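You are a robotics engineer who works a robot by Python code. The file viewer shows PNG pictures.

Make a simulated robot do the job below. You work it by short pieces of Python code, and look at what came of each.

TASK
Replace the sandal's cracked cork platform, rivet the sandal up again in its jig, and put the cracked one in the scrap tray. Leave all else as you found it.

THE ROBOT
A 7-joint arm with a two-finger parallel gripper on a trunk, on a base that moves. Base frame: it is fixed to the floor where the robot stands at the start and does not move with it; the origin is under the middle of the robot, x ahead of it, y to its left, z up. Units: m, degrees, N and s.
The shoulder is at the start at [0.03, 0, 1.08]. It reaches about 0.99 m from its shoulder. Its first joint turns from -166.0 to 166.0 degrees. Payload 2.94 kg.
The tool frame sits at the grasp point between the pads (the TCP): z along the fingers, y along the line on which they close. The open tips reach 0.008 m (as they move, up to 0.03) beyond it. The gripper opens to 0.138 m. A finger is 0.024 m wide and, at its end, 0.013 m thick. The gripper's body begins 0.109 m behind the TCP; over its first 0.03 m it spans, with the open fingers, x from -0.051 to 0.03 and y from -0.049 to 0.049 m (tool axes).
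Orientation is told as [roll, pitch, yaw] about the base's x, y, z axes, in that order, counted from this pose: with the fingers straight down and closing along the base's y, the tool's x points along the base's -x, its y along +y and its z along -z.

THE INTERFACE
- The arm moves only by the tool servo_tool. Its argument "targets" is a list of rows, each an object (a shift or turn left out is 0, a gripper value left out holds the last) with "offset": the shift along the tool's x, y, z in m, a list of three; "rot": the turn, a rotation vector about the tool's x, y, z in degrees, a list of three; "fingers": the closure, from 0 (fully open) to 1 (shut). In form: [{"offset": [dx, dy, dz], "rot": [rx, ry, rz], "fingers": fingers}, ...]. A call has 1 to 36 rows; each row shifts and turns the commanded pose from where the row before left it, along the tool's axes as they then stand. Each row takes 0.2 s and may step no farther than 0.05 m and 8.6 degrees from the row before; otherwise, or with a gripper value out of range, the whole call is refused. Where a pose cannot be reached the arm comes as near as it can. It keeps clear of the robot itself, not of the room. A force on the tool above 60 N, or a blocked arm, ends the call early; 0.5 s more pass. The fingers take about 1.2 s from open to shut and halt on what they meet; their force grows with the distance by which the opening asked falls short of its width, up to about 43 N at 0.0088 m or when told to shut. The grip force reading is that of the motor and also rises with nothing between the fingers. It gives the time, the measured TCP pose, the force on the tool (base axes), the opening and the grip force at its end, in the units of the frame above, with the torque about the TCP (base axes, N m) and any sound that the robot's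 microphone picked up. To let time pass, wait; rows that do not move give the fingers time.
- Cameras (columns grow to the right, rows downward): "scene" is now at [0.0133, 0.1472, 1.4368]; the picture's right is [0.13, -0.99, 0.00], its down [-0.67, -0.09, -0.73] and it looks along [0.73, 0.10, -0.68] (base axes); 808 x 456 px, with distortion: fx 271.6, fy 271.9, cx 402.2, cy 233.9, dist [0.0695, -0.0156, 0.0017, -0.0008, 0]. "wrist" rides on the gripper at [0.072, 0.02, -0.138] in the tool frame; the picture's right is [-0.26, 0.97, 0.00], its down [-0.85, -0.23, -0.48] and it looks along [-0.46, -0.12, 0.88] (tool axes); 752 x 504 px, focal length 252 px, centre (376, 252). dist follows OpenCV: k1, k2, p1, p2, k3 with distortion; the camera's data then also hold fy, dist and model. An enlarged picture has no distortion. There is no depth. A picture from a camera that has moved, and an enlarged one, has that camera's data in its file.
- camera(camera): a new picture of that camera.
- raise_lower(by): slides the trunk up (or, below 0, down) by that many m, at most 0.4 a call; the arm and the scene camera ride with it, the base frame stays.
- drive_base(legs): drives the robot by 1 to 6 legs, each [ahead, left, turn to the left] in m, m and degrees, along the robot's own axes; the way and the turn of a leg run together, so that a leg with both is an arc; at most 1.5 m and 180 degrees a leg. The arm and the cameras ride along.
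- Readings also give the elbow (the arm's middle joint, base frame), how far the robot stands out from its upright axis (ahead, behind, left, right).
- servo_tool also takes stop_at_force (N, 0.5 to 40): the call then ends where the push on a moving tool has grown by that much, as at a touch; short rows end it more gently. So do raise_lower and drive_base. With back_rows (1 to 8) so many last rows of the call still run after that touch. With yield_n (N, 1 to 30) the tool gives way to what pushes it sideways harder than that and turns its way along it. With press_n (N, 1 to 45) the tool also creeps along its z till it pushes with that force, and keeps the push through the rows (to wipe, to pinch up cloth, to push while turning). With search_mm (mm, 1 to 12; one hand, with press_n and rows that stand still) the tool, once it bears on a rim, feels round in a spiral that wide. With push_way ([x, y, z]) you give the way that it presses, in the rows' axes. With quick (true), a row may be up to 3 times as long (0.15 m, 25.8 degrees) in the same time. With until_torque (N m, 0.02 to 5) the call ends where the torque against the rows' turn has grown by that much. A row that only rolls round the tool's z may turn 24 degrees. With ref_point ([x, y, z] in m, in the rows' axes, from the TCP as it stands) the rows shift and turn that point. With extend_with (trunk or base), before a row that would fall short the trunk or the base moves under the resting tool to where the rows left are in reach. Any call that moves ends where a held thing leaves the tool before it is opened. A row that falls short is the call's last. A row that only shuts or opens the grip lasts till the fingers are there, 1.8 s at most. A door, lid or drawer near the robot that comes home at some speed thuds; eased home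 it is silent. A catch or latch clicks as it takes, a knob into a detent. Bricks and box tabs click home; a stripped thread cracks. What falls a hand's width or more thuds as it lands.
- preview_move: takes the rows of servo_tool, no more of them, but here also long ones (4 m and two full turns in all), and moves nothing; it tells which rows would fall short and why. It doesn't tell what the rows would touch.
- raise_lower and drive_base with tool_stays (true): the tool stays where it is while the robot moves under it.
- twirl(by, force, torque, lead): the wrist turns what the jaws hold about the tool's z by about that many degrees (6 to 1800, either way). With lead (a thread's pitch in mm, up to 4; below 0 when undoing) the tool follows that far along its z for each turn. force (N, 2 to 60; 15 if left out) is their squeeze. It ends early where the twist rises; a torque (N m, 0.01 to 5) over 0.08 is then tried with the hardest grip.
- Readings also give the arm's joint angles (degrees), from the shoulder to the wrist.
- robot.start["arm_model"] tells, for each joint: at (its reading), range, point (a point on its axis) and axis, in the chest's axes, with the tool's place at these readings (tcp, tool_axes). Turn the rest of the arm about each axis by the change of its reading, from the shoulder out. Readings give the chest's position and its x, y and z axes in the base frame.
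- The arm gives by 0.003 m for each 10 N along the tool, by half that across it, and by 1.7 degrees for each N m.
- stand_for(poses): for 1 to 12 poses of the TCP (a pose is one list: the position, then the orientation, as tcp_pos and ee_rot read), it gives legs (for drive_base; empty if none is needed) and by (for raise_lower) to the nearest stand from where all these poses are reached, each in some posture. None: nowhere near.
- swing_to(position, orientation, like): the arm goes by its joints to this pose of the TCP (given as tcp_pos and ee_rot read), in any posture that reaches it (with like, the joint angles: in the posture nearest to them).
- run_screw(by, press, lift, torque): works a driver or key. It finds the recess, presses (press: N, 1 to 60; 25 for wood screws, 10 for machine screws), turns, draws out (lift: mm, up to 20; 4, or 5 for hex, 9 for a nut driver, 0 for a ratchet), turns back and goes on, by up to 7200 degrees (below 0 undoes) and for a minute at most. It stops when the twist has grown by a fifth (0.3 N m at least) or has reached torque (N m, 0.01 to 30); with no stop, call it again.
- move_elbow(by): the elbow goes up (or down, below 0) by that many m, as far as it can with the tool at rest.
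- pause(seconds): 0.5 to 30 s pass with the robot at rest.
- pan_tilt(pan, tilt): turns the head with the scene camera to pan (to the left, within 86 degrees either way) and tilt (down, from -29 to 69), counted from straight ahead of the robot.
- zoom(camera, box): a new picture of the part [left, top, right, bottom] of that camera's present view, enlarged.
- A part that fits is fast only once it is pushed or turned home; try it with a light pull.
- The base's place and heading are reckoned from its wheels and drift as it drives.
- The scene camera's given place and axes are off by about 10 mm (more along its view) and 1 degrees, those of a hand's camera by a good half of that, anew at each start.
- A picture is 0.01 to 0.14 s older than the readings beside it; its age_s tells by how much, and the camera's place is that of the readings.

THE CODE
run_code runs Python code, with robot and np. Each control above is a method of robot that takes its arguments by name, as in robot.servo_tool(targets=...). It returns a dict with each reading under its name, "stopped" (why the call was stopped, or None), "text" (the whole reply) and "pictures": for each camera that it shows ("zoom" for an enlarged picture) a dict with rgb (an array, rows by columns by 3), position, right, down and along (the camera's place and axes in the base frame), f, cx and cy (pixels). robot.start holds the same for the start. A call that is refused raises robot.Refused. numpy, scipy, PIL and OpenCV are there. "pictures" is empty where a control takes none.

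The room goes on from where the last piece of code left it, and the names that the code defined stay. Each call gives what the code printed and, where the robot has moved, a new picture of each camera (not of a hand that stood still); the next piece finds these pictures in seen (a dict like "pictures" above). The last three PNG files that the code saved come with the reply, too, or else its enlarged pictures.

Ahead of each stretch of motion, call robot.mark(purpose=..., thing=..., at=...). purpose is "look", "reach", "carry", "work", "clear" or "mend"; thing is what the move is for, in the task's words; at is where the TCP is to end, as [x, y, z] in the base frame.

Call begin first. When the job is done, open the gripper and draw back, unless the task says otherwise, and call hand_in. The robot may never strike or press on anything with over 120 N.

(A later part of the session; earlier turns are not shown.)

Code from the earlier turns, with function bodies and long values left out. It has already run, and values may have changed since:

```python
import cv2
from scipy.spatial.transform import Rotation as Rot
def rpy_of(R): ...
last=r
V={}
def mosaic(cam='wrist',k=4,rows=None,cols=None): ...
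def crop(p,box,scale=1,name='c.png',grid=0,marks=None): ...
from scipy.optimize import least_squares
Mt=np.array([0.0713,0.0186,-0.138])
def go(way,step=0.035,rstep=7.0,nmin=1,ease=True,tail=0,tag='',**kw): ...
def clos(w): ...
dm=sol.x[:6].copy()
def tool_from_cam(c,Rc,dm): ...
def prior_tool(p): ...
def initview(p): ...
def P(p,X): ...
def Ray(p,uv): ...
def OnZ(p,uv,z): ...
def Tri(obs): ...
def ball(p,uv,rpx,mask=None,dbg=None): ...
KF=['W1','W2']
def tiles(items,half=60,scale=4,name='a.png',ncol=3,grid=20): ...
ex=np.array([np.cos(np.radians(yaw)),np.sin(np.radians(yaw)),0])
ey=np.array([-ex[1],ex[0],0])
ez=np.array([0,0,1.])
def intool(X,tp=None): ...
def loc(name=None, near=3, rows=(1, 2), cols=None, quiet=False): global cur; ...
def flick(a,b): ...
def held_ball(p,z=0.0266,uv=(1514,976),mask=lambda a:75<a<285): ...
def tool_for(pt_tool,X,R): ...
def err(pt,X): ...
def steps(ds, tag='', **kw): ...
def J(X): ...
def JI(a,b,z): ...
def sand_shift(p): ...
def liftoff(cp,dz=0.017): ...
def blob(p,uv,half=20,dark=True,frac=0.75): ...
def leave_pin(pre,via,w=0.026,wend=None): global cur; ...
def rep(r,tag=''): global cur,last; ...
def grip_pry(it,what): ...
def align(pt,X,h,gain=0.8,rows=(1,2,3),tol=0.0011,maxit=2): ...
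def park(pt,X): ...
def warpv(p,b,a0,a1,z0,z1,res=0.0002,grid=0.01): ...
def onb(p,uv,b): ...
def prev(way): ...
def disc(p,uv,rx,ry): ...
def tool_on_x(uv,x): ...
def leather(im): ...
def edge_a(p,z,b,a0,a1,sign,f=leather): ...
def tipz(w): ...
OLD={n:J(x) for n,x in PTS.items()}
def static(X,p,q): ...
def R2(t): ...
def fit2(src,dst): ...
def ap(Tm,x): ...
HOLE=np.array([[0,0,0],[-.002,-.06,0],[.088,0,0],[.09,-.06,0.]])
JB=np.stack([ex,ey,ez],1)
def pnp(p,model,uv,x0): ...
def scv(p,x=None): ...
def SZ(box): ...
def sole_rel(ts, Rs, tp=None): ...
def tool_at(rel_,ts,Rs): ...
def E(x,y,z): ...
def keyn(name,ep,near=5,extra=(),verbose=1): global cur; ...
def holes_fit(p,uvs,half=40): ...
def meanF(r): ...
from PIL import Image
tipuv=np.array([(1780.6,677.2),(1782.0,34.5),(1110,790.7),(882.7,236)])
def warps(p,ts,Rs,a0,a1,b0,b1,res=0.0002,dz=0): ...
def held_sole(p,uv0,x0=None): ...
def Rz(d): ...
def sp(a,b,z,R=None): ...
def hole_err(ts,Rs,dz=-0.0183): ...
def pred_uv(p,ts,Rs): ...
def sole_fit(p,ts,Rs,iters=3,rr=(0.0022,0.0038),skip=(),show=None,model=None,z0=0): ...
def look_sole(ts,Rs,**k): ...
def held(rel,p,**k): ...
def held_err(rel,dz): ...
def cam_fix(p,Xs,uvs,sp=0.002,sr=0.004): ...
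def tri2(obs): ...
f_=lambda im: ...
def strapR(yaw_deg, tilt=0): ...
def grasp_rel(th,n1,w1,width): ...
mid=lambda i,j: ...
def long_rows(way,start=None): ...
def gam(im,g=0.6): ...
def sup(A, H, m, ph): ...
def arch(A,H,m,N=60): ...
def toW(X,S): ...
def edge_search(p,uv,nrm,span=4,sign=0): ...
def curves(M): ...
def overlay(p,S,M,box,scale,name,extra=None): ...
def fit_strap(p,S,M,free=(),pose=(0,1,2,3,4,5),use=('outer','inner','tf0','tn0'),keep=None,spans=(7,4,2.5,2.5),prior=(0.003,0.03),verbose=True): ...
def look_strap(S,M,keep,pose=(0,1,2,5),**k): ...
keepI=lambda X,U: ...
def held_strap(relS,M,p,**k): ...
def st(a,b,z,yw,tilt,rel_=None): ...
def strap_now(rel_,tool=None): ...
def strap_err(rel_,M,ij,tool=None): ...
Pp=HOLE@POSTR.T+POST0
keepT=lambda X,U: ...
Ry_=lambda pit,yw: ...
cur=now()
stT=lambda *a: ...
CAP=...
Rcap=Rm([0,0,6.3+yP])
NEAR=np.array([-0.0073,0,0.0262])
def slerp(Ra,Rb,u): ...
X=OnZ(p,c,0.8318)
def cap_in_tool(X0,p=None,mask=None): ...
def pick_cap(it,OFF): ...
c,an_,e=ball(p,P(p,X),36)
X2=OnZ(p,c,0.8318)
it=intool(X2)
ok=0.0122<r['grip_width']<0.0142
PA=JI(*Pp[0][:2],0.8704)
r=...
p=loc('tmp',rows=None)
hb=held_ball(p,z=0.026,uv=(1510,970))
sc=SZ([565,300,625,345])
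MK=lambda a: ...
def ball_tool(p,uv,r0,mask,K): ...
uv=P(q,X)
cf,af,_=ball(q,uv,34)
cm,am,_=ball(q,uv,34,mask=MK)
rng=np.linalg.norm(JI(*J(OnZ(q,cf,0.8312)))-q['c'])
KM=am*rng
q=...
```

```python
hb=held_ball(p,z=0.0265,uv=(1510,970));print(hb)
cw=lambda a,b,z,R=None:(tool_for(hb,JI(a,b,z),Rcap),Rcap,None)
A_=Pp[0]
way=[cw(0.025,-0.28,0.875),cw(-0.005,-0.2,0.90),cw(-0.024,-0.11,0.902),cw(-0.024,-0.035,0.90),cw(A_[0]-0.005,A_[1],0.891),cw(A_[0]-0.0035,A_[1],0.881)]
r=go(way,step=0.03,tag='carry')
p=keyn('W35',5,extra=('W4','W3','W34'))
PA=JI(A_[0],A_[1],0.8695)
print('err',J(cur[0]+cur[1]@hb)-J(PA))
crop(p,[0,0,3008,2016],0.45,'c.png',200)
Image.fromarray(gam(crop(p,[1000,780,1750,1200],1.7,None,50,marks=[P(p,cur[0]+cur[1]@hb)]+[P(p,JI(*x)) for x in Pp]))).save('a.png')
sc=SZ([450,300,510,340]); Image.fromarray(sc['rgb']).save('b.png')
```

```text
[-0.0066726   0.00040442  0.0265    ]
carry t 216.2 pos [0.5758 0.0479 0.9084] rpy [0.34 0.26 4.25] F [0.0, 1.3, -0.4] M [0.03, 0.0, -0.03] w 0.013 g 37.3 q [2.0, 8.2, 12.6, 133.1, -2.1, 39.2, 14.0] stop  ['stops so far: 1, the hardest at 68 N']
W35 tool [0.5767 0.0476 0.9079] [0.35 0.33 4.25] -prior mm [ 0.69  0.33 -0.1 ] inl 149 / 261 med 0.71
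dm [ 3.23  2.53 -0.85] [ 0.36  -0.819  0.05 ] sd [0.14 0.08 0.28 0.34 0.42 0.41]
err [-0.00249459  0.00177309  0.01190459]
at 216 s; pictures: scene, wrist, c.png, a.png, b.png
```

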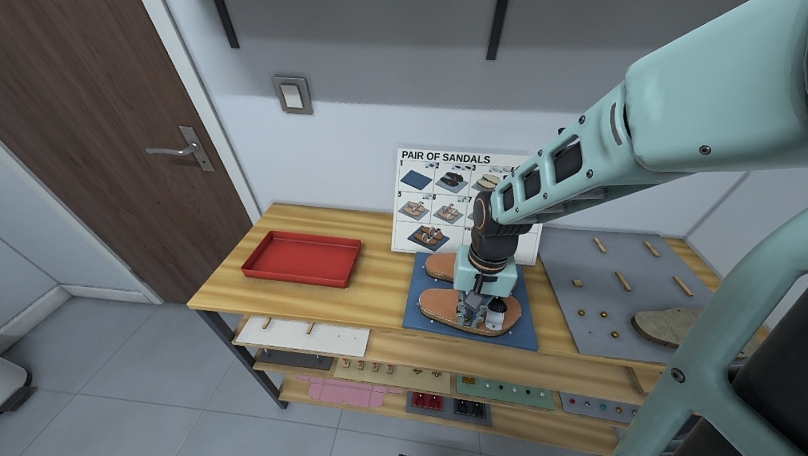

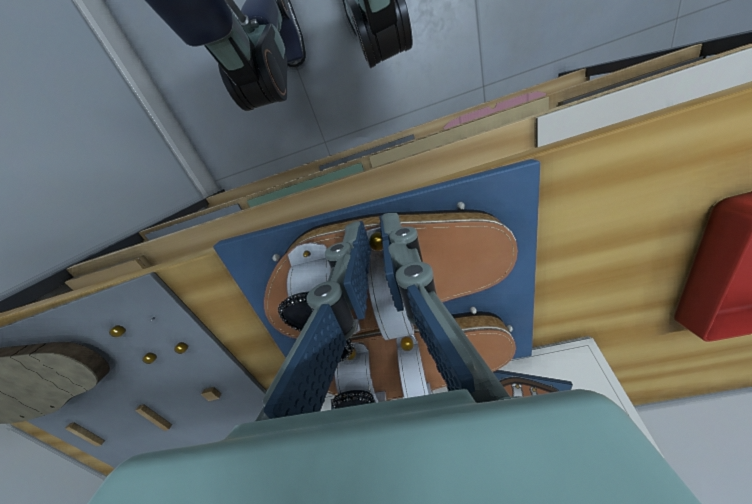

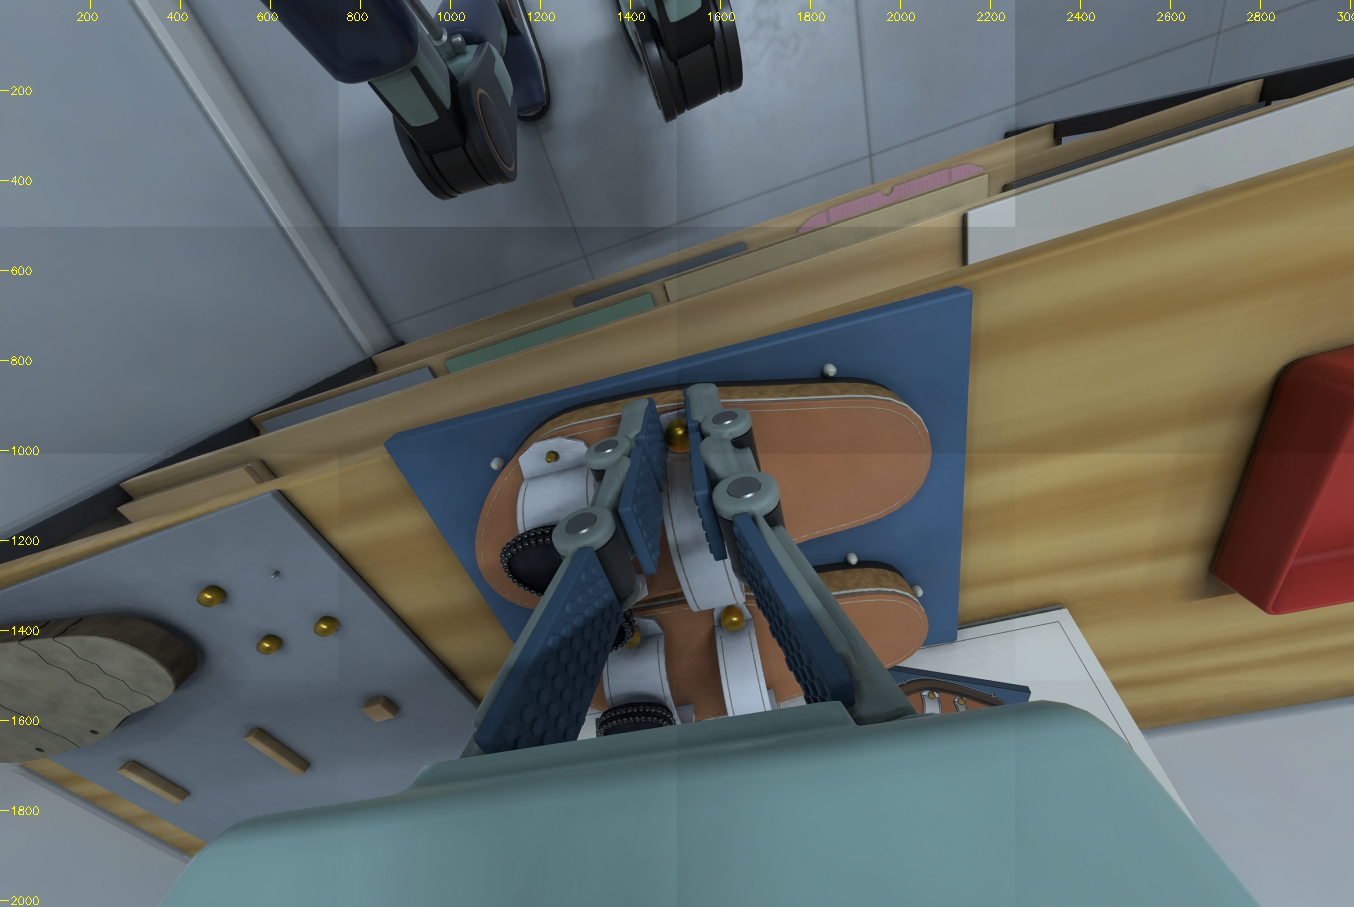

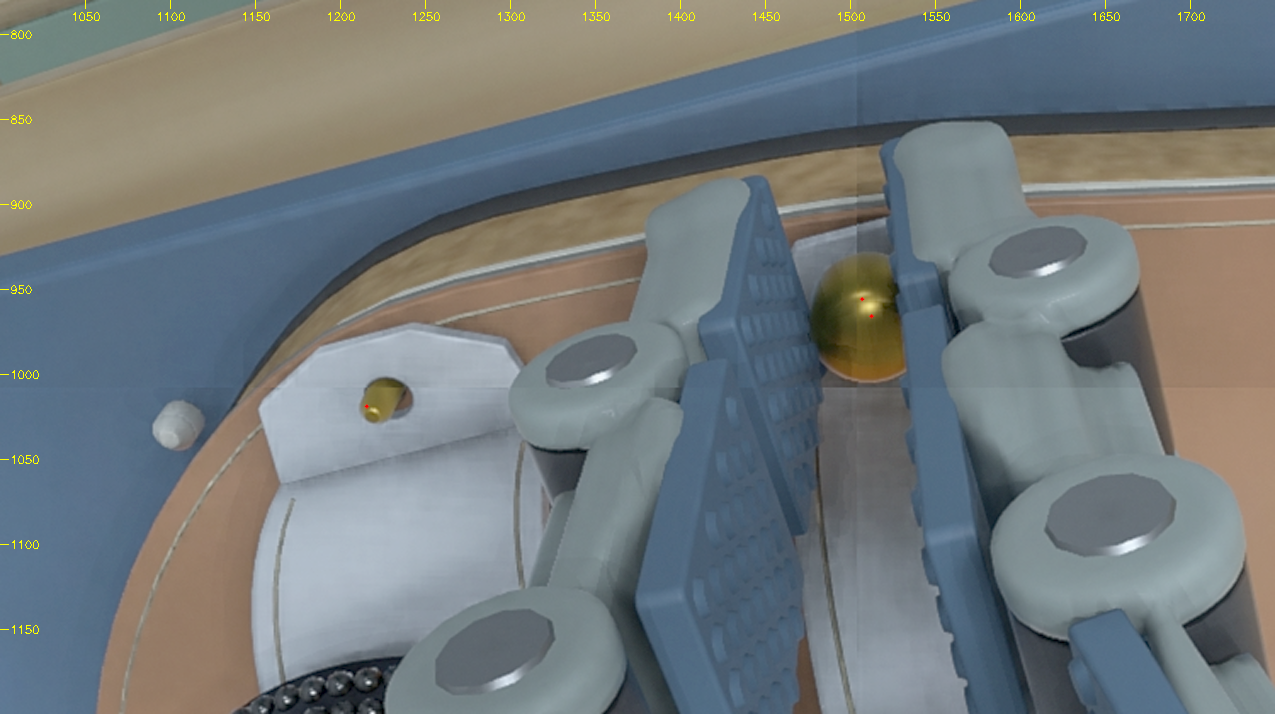

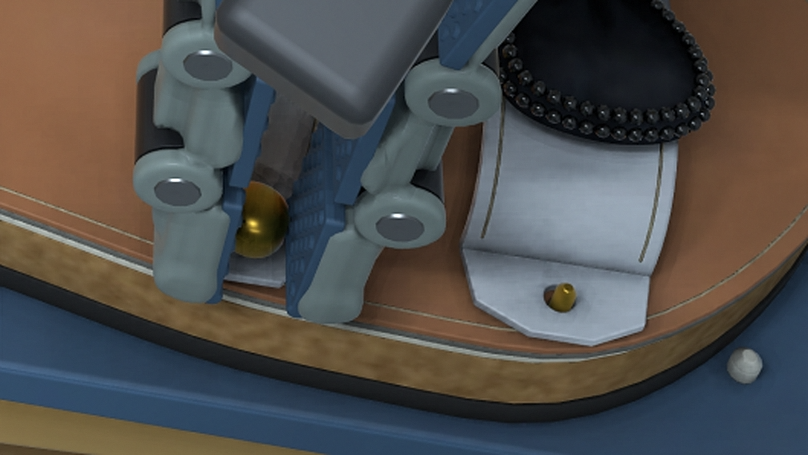

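```python
TJ2=(np.array([-0.0080,-0.0084]),np.radians(-2.6))
LM0={k:np.r_[ap(TJ2,OLD[k][:2]),0.841] for k in ['n1','n3','n4','f1','f5']}
LM0['n6']=J(OnZ(V['W22'],(1553,1222),0.841));LM0['n2']=J(OnZ(V['W22'],(1330,1097),0.841))
its=[];lab=[]
for k,views in [('n1',['W22','W35']),('n3',['W25','W27','W35']),('f1',['W25','W27','W35']),('n4',['W27']),('f5',['W25','W27']),('n6',['W22'])]:
    for n in views:
        u=P(V[n],JI(*LM0[k]));its.append((V[n],u,[u]));lab.append((k,n,np.round(u,1).tolist()))
print(lab)
tiles(its,half=28,scale=6,ncol=4,grid=10)
Image.fromarray(gam(np.array(Image.open('a.png')),0.8)).save('a.png')
```

```text
[('n1', 'W22', [1741.4, 1040.8]), ('n1', 'W35', [1842.8, 820.7]), ('n3', 'W25', [1577.2, 159.5]), ('n3', 'W27', [1596.2, 381.5]), ('n3', 'W35', [1090.7, 1032.3]), ('f1', 'W25', [1226.4, 1150.1]), ('f1', 'W27', [1297.2, 1327.5]), ('f1', 'W35', [1892.2, 1247.3]), ('n4', 'W27', [1218.6, 280.8]), ('f5', 'W25', [901.5, 220.2]), ('f5', 'W27', [915.4, 501.8]), ('n6', 'W22', [1553.0, 1222.0])]
at 216 s; pictures: a.png
```

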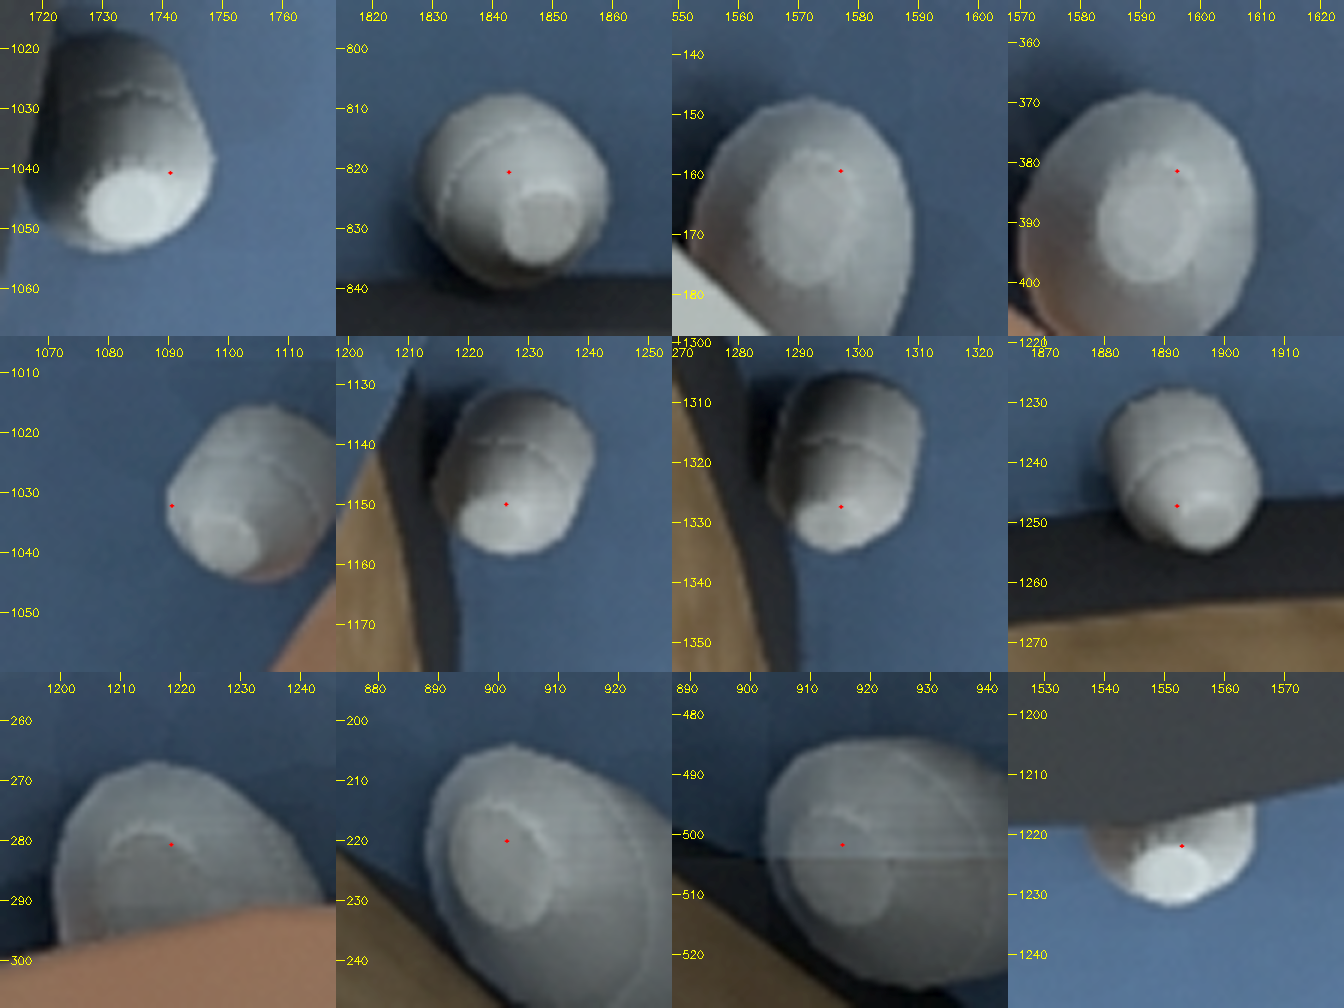

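```python
OB={'n1':{'W22':(1733.7,1046.0)},'n3':{'W25':(1570.8,168.2),'W27':(1590.7,390.3)},'f1':{'W25':(1224.0,1153.8),'W27':(1294.3,1330.5)},'n4':{'W27':(1214.3,288)},'f5':{'W25':(900.0,224.8),'W27':(914.7,505.5)},'n6':{'W22':(1551.2,1226.8)}}
zs=[]
for k,o in OB.items():
    if len(o)>1:
        Xt,e=Tri([(V[n],u) for n,u in o.items()]);print(k,np.round(J(Xt)*1000,2),np.round(e,2));zs.append(Xt[2])
zp=np.mean(zs)
LM={k:np.mean([J(OnZ(V[n],u,zp)) for n,u in o.items()],0) for k,o in OB.items()}
t25=[(1715.6,826.4),(1693.2,454.5),(1252.6,911.4),(1126.8,579.2)];t30=[(1716,770.8),(1771.5,652.3),(1250,890),(1057.6,844.3)]
PTS_=[]
for i,k in enumerate('ABCD'):
    Xt,e=Tri([(V['W25'],t25[i]),(V['W22'],tipuv[i]),(V['W30'],t30[i])]);print(k,np.round(J(Xt)*1000,2),np.round(e,2),np.round(Pp[i]*1000,2));PTS_.append(J(Xt))
TP,res_=fit2(HOLE,np.array(PTS_));zt=np.mean([x[2] for x in PTS_]);print(TP,res_*1000,zt)
POST0=np.r_[TP[0],zt];POSTR=Rz(np.degrees(TP[1]));Pp=HOLE@POSTR.T+POST0
for i,k in enumerate('ABCD'): LM[k]=Pp[i]
def lm_loc(p,obs,sr=0.002,sp=0.003,quiet=False):
    global cur
    pt=prior_tool(p);c0,Rc0=p['c'].copy(),p['Rc'].copy();XX=np.array([JI(*LM[k]) for k in obs]);UU=np.array(list(obs.values()),float)
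    def f(x):
        p['c']=c0+x[:3];p['Rc']=Rot.from_rotvec(x[3:]).as_matrix()@Rc0;t,R=tool_from_cam(p['c'],p['Rc'],dm)
        return np.r_[((P(p,XX)-UU)/0.5).ravel(),(t-pt[0])/sp,Rot.from_matrix(R@pt[1].T).as_rotvec()/sr]
    s_=least_squares(f,np.zeros(6),x_scale=1e-3);f(s_.x);p['tool']=cur=tool_from_cam(p['c'],p['Rc'],dm)
    if not quiet: print('lm',np.round(J(cur[0])*1000,2),np.round(rpy_of(cur[1]),2),'-prior',np.round((cur[0]-pt[0])*1000,1),'res',dict(zip(obs,np.round(np.linalg.norm(P(p,XX)-UU,axis=1),1).tolist())))
    return p
tiles([(p,(1219,1022),[]),(p,(1627,1374),[])],half=30,scale=8,ncol=2,grid=10)
KF.remove('W35')
p=lm_loc(V['W35'],{'n1':(1848.3,829.7),'n3':(1099.2,1038.7),'f1':(1897.0,1251.0),'B':(1219.3,1022.8)})
print('err',(J(cur[0]+cur[1]@hb)-Pp[0])*1000)
```

```text
n3 [  -1.29 -110.57  841.1 ] [0.28 0.29]
f1 [123.27  63.11 840.22] [0.33 0.33]
f5 [ 107.65 -128.3   840.28] [0.28 0.27]
A [ -6.22  -7.45 871.66] [1.15 1.36 0.31] [ -6.28  -7.36 871.2 ]
B [-10.26 -67.36 871.74] [1.15 0.88 0.83] [-10.29 -67.26 871.2 ]
C [ 81.67 -10.39 871.67] [0.56 0.76 0.15] [ 81.67 -10.31 871.2 ]
D [ 81.6  -70.35 871.69] [0.69 1.12 0.19] [ 81.65 -70.34 871.2 ]
(array([-0.00627548, -0.00743379]), np.float64(-0.033376411297490804)) [0.05822034 0.02775999 0.01534908 0.08807894] 0.8716891383393544
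lm [-16.48  -6.17 908.6 ] [0.5  0.46 4.3 ] -prior [-0.4 -0.1  0.6] res {'n1': 0.6, 'n3': 1.1, 'f1': 0.4, 'B': 1.4}
err [-3.72646847  1.6724802  10.36450949]
at 216 s; pictures: a.png
```

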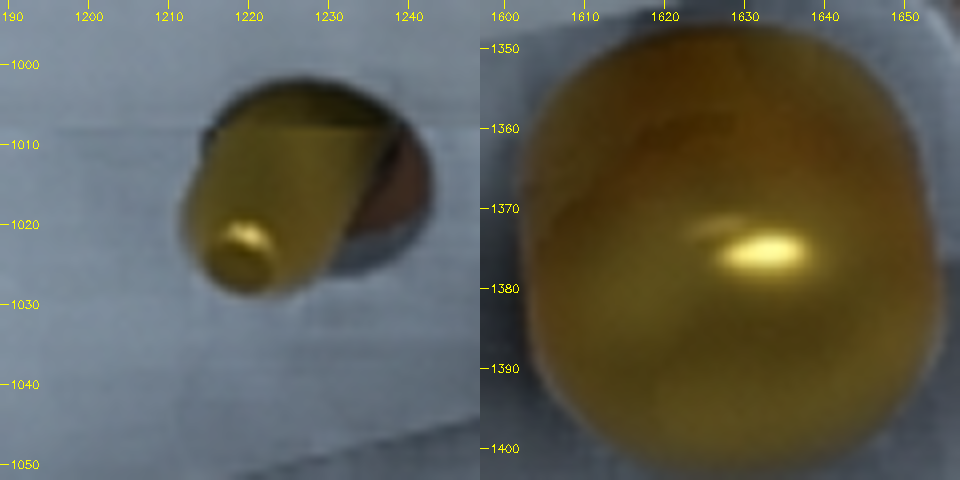

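```python
def track(p,ref,refuv,keys=None,rad=0.0024,srch=0.004,res=0.00008):
    out={}
    for k,uv in refuv.items():
        if keys and k not in keys: continue
        z_=LM[k][2];Xr=OnZ(ref,uv,z_);Xp=JI(*LM[k]);n=int(rad/res);m=int((rad+srch)/res)
        def patch(q,Xc,n):
            g=np.arange(-n,n+1)*res;A,B=np.meshgrid(g,g,indexing='ij');U=P(q,Xc+A[...,None]*ex+B[...,None]*ey).astype(np.float32)-.5
            return cv2.remap(q['rgb'],U[...,0],U[...,1],cv2.INTER_CUBIC).astype(np.float32)
        a,b=patch(ref,Xr,n),patch(p,Xp,m);C=cv2.matchTemplate(b,a,cv2.TM_CCOEFF_NORMED);i,j=np.unravel_index(C.argmax(),C.shape)
        u=P(p,Xp+(i-(m-n))*res*ex+(j-(m-n))*res*ey)
        if C.max()>0.75: out[k]=u
        else: print('lost',k,C.max())
    return out
REF=(V['W35'],{'n1':(1848.3,829.7),'n3':(1099.2,1038.7),'f1':(1897.0,1251.0),'B':(1218.8,1024.3)})
p=lm_loc(*REF)
def post_off(p,obs):
    ks=[k for k in obs if k in 'ABCD']
    return np.mean([J(OnZ(p,obs[k],LM[k][2]))-LM[k] for k in ks],0) if ks else np.zeros(3)
def cap_err(i,ref=None,show=True):
    p=mosaic(rows=(1,2,3),cols=(0,1,2));initview(p);ob=track(p,*(ref or REF));lm_loc(p,ob);V['tmp']=p
    off=post_off(p,ob);e=J(cur[0]+cur[1]@hb)-Pp[i]-off;print('post off',np.round(off*1000,2),'cap centre - post tip',np.round(e*1000,2))
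    if show: tiles([(p,u,[u]) for u in ob.values()],half=20,scale=6,ncol=len(ob),grid=10,name='c.png')
    return p,e,ob
e=J(cur[0]+cur[1]@hb)-Pp[0]-post_off(p,REF[1]);print(e*1000)
d=JB@np.array([-e[0]*0.8,-e[1]*0.7,0.0068-e[2]])
r=steps([d*0.5,d*0.35,d*0.15],tag='align',stop_at_force=3.5)
p,e,ob=cap_err(0)
Image.fromarray(gam(crop(p,[1000,780,1750,1200],1.7,None,50,marks=[P(p,cur[0]+cur[1]@hb)]+[P(p,JI(*x)) for x in Pp]))).save('a.png')
sc=SZ([455,305,495,335]); Image.fromarray(sc['rgb']).save('b.png')
```

```text
lm [-16.6   -6.04 908.42] [0.46 0.37 4.26] -prior [-0.6  0.1  0.4] res {'n1': 0.4, 'n3': 0.6, 'f1': 0.3, 'B': 0.8}
[-3.71049284  1.6194483  10.19347026]
align t 217.1 pos [0.5791 0.0453 0.9053] rpy [0.26 0.4  4.22] F [0.1, 0.1, 0.3] M [0.01, 0.01, 0.0] w 0.013 g 37.6 q [2.3, 9.1, 12.3, 132.8, -2.4, 38.7, 13.7] stop  ['stops so far: 1, the hardest at 68 N']
lm [-13.46  -8.93 904.47] [0.45 0.47 4.22] -prior [-0.9 -0.1 -0.1] res {'n1': 0.4, 'n3': 0.6, 'f1': 0.4, 'B': 0.7}
post off [-0.06  0.15  0.  ] cap centre - post tip [-0.65 -1.27  6.23]
at 217 s; pictures: scene, wrist, c.png, a.png, b.png
```

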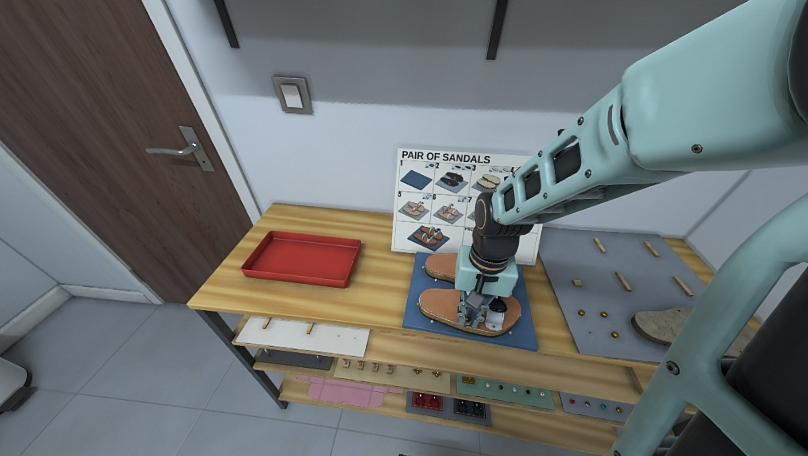

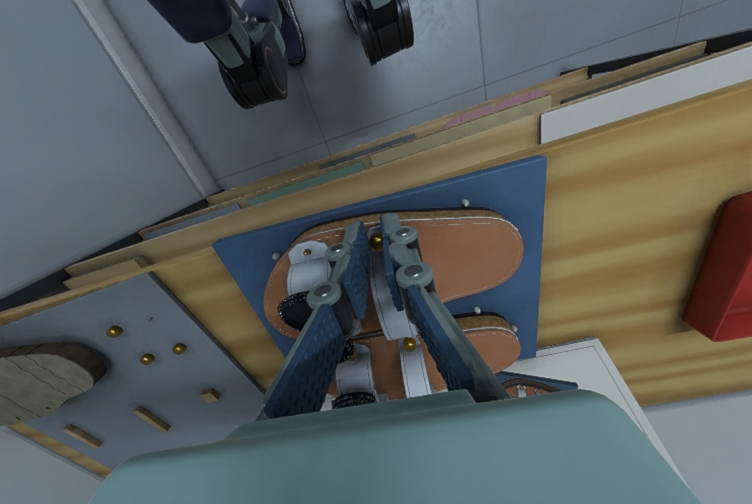

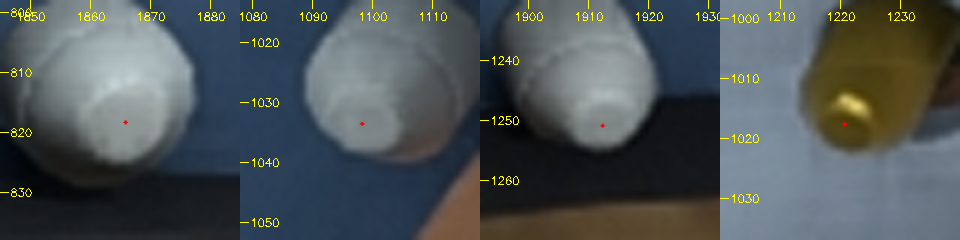

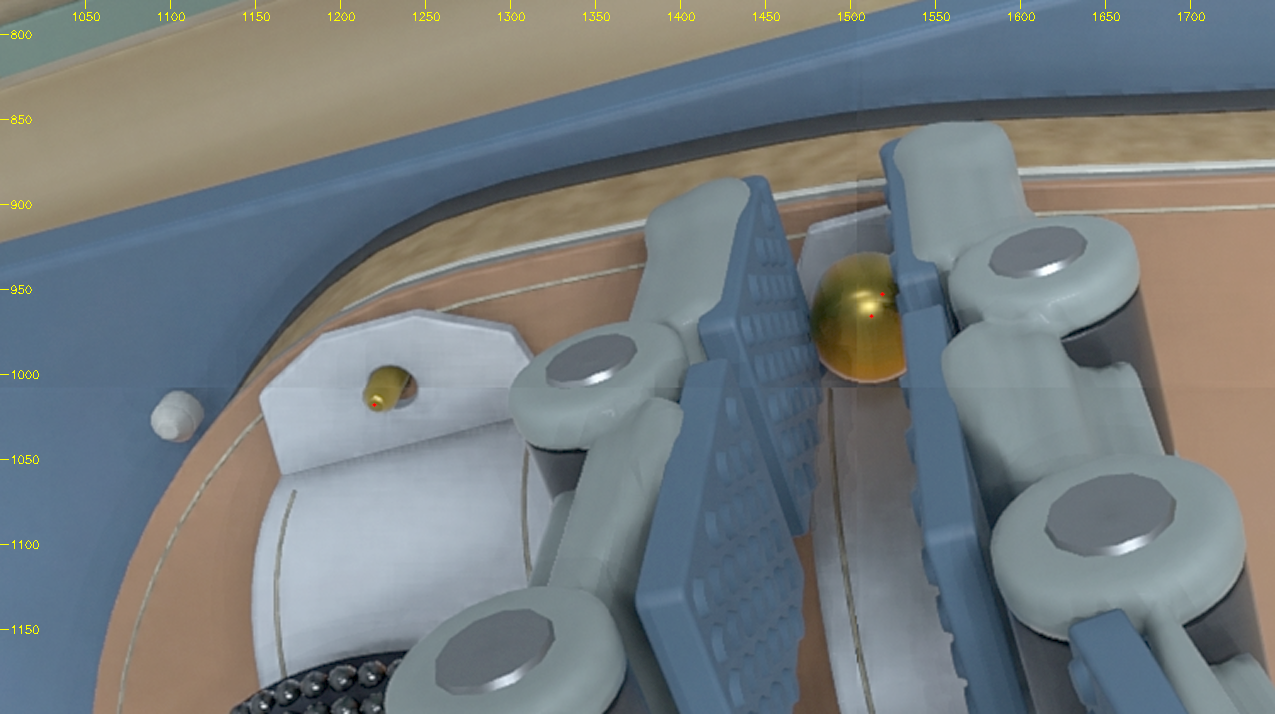

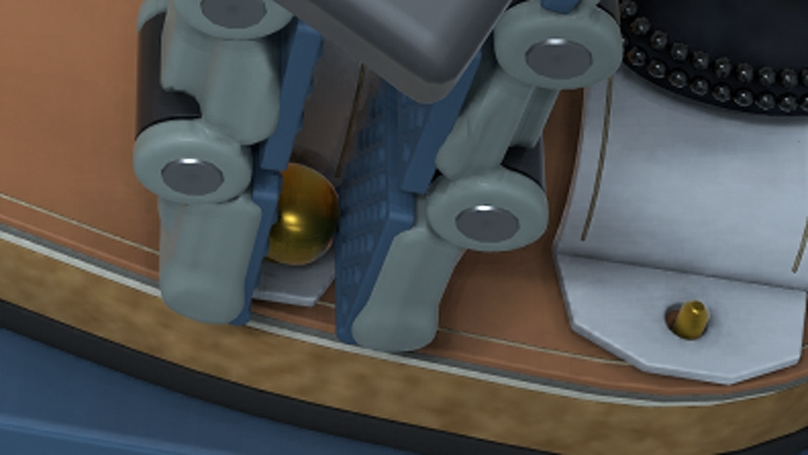

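```python
hb=hb+[0,-0.00025,0]
r=steps([0.0005*ex+0.0013*ey-0.0004*ez,-0.0008*ez,-0.001*ez,-0.0012*ez,-0.0015*ez,-0.0015*ez,-0.0015*ez],tag='on',stop_at_force=4)
p,e,ob=cap_err(0)
print(held_ball(p,z=0.0265,uv=(1510,970))*1000)
sc=SZ([455,305,495,335]); Image.fromarray(sc['rgb']).save('b.png')
```

```text
on t 219.1 pos [0.5787 0.0466 0.9011] rpy [0.37 0.41 4.26] F [-0.3, 1.7, -0.6] M [0.03, 0.03, 0.02] w 0.013 g 37.6 q [2.1, 9.6, 12.3, 132.9, -2.5, 38.1, 14.0] stop stopped in row 7: the force on the tool changed by as much a ['stops so far: 1, the hardest at 68 N']
lm [-13.17  -7.73 901.02] [0.5  0.48 4.27] -prior [-1.2 -0.6 -0.1] res {'n1': 0.4, 'n3': 0.7, 'f1': 0.3, 'B': 0.7}
post off [-0.07  0.15  0.  ] cap centre - post tip [-0.36 -0.29  2.78]
[-6.68656806  0.44828081 26.5       ]
at 219 s; pictures: scene, wrist, c.png, b.png
```

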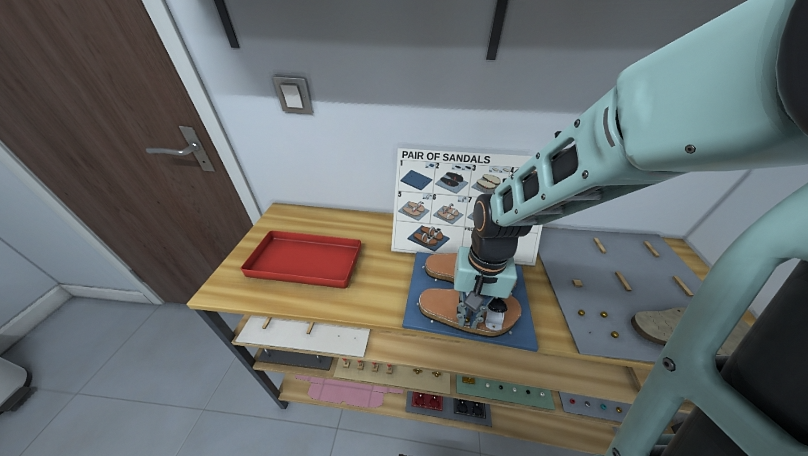

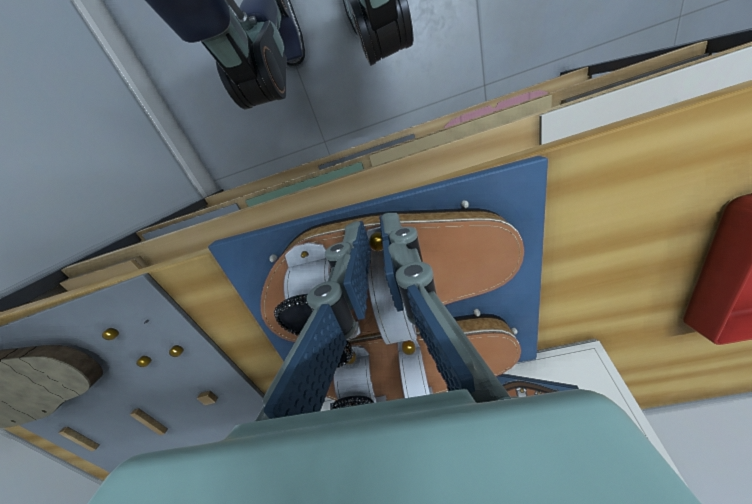

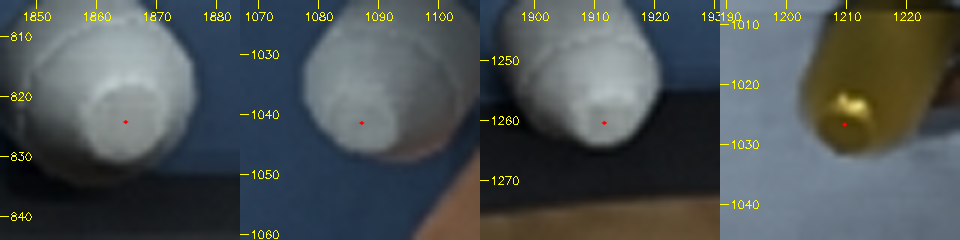

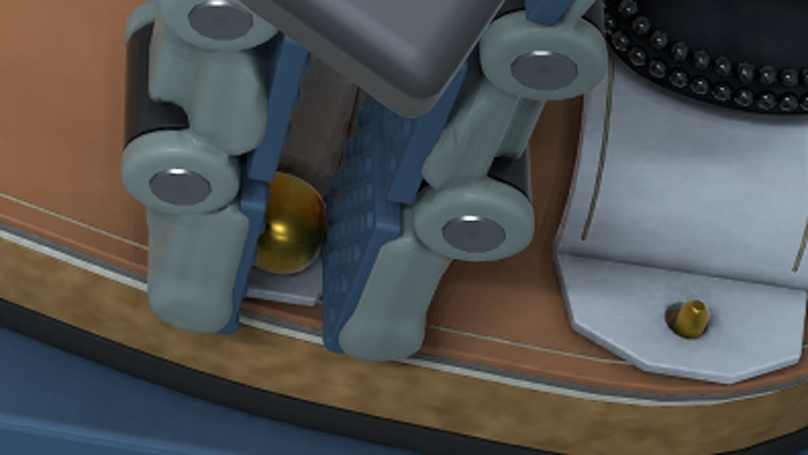

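```python
robot.mark(purpose='work',thing='press the rivet cap home',at=(cur[0]-0.004*ez).tolist())
r=robot.servo_tool(targets=[{'offset':(cur[1].T@(0.0003*ex+0.0004*ey)).tolist()}]+[{'offset':[0,0,0]}]*5,press_n=18);rep(r,'press')
print(r['text'].split('\n')[-3:])
p,e,ob=cap_err(0)
print(held_ball(p,z=0.0265,uv=(1510,970))*1000)
sc=SZ([455,305,495,335]); Image.fromarray(sc['rgb']).save('b.png')
Image.fromarray(gam(crop(p,[1300,800,1750,1100],2.4,None,50))).save('a.png')
```

```text
press t 220.4 pos [0.5786 0.0469 0.8978] rpy [0.37 0.29 4.28] F [-6.1, 2.7, 15.9] M [0.0, -0.01, -0.01] w 0.013 g 37.4 q [2.0, 10.2, 12.2, 133.0, -2.8, 37.3, 14.2] stop  ['mean force: [-5.59, 1.12, 17.74]', 'heard: snap', 'stops so far: 1, the hardest at 68 N']
['head pan, tilt: [7.5, 42.7]', 'heard: snap', 'stops so far: 1, the hardest at 68 N']
lm [-13.2   -7.41 898.04] [0.53 0.34 4.26] -prior [-0.9 -0.3  0.6] res {'n1': 0.4, 'n3': 0.7, 'f1': 0.4, 'B': 0.7}
post off [-0.08  0.14  0.  ] cap centre - post tip [-0.32  0.05 -0.19]
[-6.7130654   0.46987345 26.5       ]
at 220 s; pictures: scene, wrist, c.png, b.png, a.png
```

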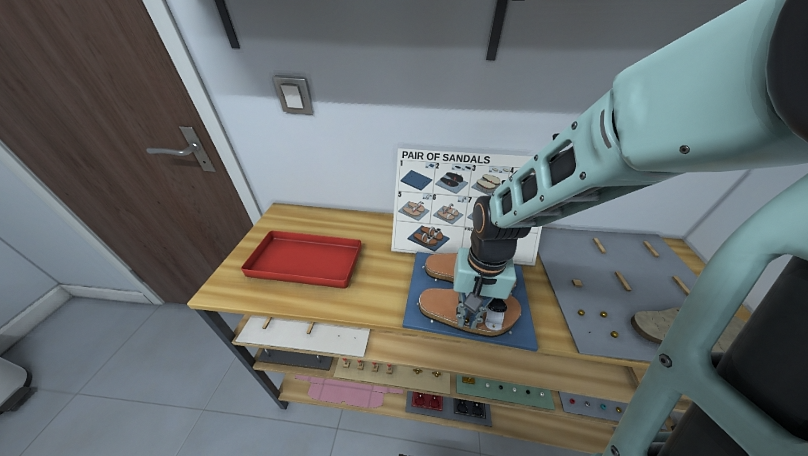

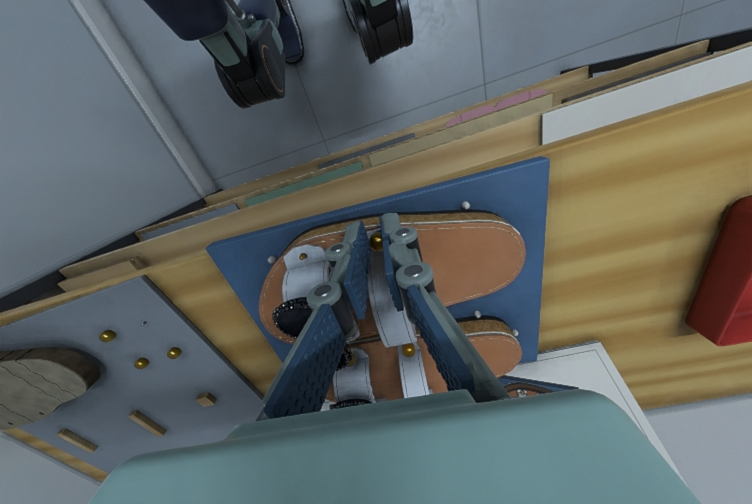

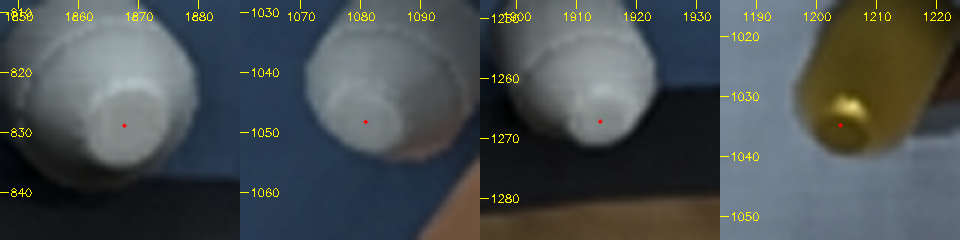

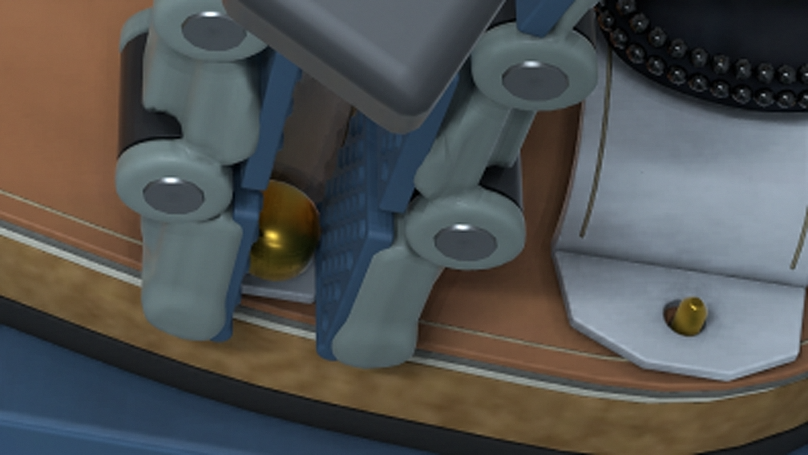

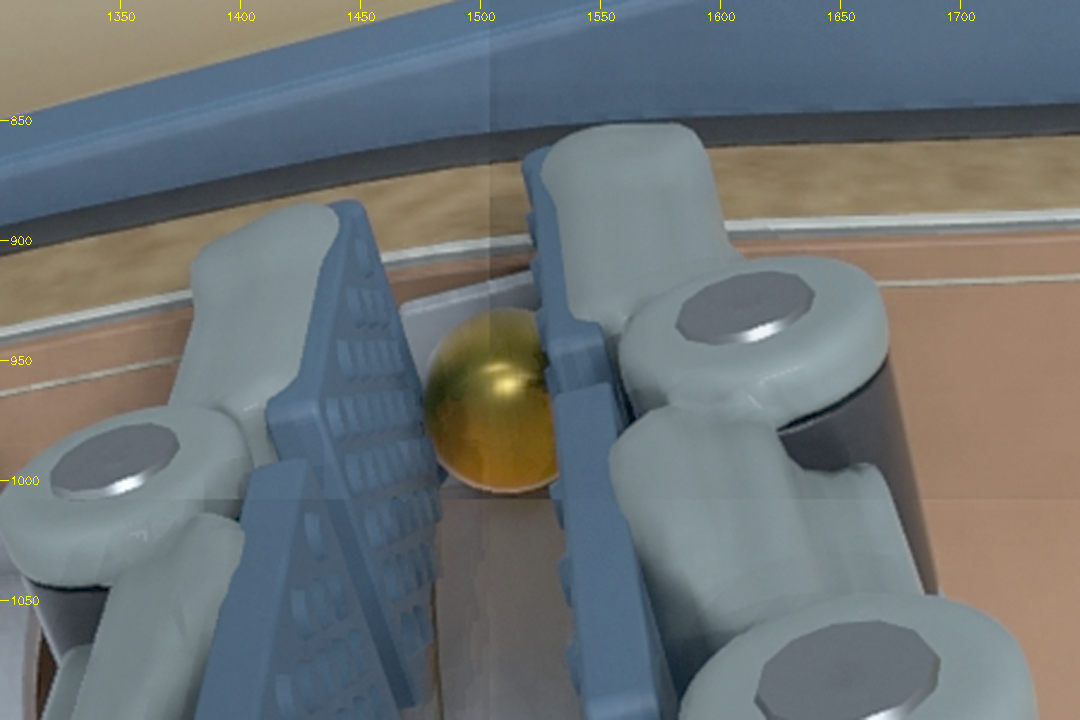

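```python
def leave_cap(w=0.024):
    global cur
    t0_,R0_=cur;F=meanF(last)
    robot.mark(purpose='clear',thing='riveted cap',at=(t0_+0.03*ez).tolist())
    d=np.array([F[0]*0.00013,F[1]*0.00013,max(F[2]-3,0)*0.0003])
    r=robot.servo_tool(targets=[{'offset':(R0_.T@d).tolist()},{'offset':[0,0,0]},{'fingers':clos(w)}]);rep(r,'release')
    return r
r=leave_cap()
p=mosaic(rows=(1,2,3),cols=(0,1,2));initview(p);ob=track(p,*REF);lm_loc(p,ob);V['capA']=p
Image.fromarray(gam(crop(p,[1300,800,1750,1100],2.4,None,50))).save('a.png')
c,an_,e_=ball(p,P(p,JI(*Pp[0][:2],0.8705)),36);d_=Ray(p,c)@JB;o_=J(p['c']);k_=(Pp[0][0]-o_[0])/d_[0];print('cap on post axis',(o_+k_*d_)*1000,Pp[0]*1000)
```

```text
release t 221.5 pos [0.5797 0.0453 0.8953] rpy [0.41 0.18 4.24] F [-0.4, -0.6, -0.6] M [0.02, -0.03, 0.04] w 0.0236 g 0.0 q [2.1, 10.3, 12.1, 133.3, -2.8, 36.8, 14.1] stop  ['mean force: [-0.77, 0.62, 2.2]', 'stops so far: 1, the hardest at 68 N']
lm [-13.25  -8.56 895.31] [0.58 0.32 4.25] -prior [-1.6 -0.4  0. ] res {'n1': 0.5, 'n3': 0.7, 'f1': 0.5, 'B': 0.8}
cap on post axis [ -6.27548126  -7.30712315 870.53037379] [ -6.27548126  -7.43378849 871.68913834]
at 221 s; pictures: scene, wrist, a.png
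```

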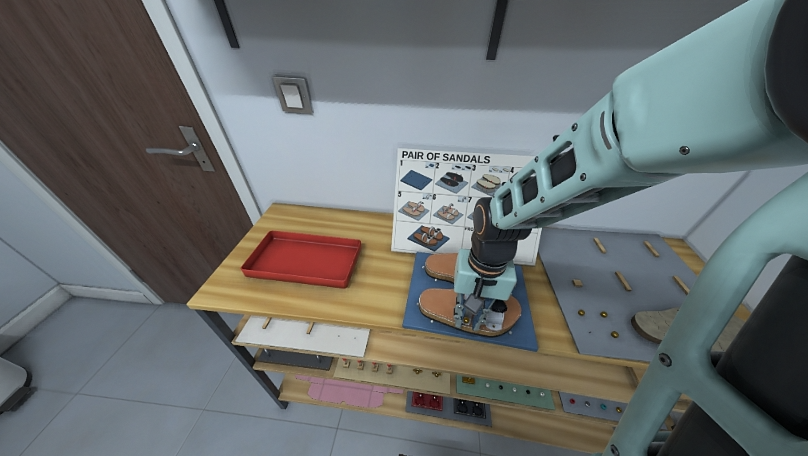

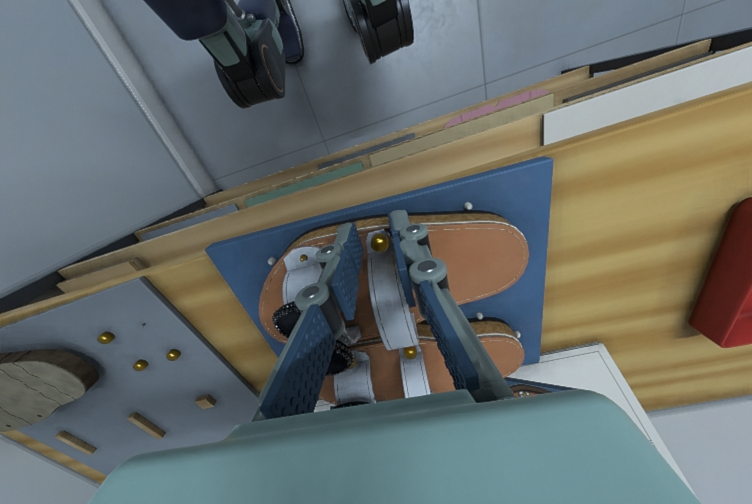

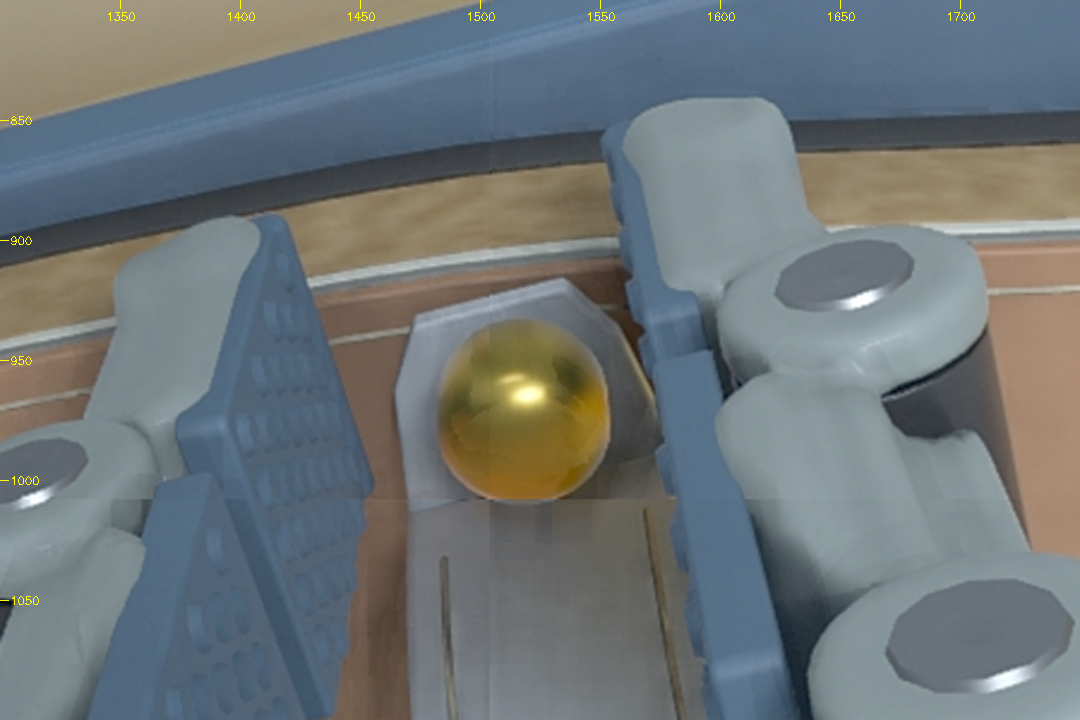

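```python
def to_cap(name,OFF,way0):
    tg=tool_for(OFF,JI(*CAP[name],0.8312),Rcap)
    robot.mark(purpose='reach',thing='rivet cap',at=tg.tolist())
    way=way0+[(tg+0.04*ez+0.012*ey,Rcap,None),(tg+0.016*ez,Rcap,None)]
    r=go(way,step=0.033,tag='to cap')
    p=loc('tmp',rows=None)
    uv=P(p,JI(*CAP[name],0.8312));c,an_,e=ball(p,uv,34);X=OnZ(p,c,0.8312);it=intool(X);print(np.round(J(X)*1000,1),round(an_,5),round(e,2),np.round(it*1000,2))
    crop(p,[1250,750,1750,1150],2,'a.png',50,marks=[uv,c]);return p,X,it
a0=J(cur[0])
p,X,it=to_cap('P2',NEAR,[(JI(a0[0]-0.003,a0[1],0.912),Rcap,None),(JI(-0.03,-0.035,0.93),Rcap,None),(JI(-0.03,-0.11,0.932),Rcap,None),(JI(0.0,-0.24,0.925),Rcap,None)])
```

```text
to cap t 224.5 pos [ 0.6579 -0.2819  0.8759] rpy [-0.33 -0.02  4.65] F [0.5, 0.2, 1.5] M [-0.01, 0.0, -0.01] w 0.0241 g 0.1 q [32.3, 28.1, -5.4, 109.2, 3.3, 42.8, -38.0] stop  ['stops so far: 1, the hardest at 68 N']
loc [ 0.6575 -0.2815  0.8753] [-0.22  0.04  4.7 ] -prior [-1.3 -0.1 -0.7] inl 203 / 222 med 0.21
[  35.4 -341.7  831.2] 0.03293 0.47 [-6.59  0.56 44.08]
at 224 s; pictures: scene, wrist, a.png
```

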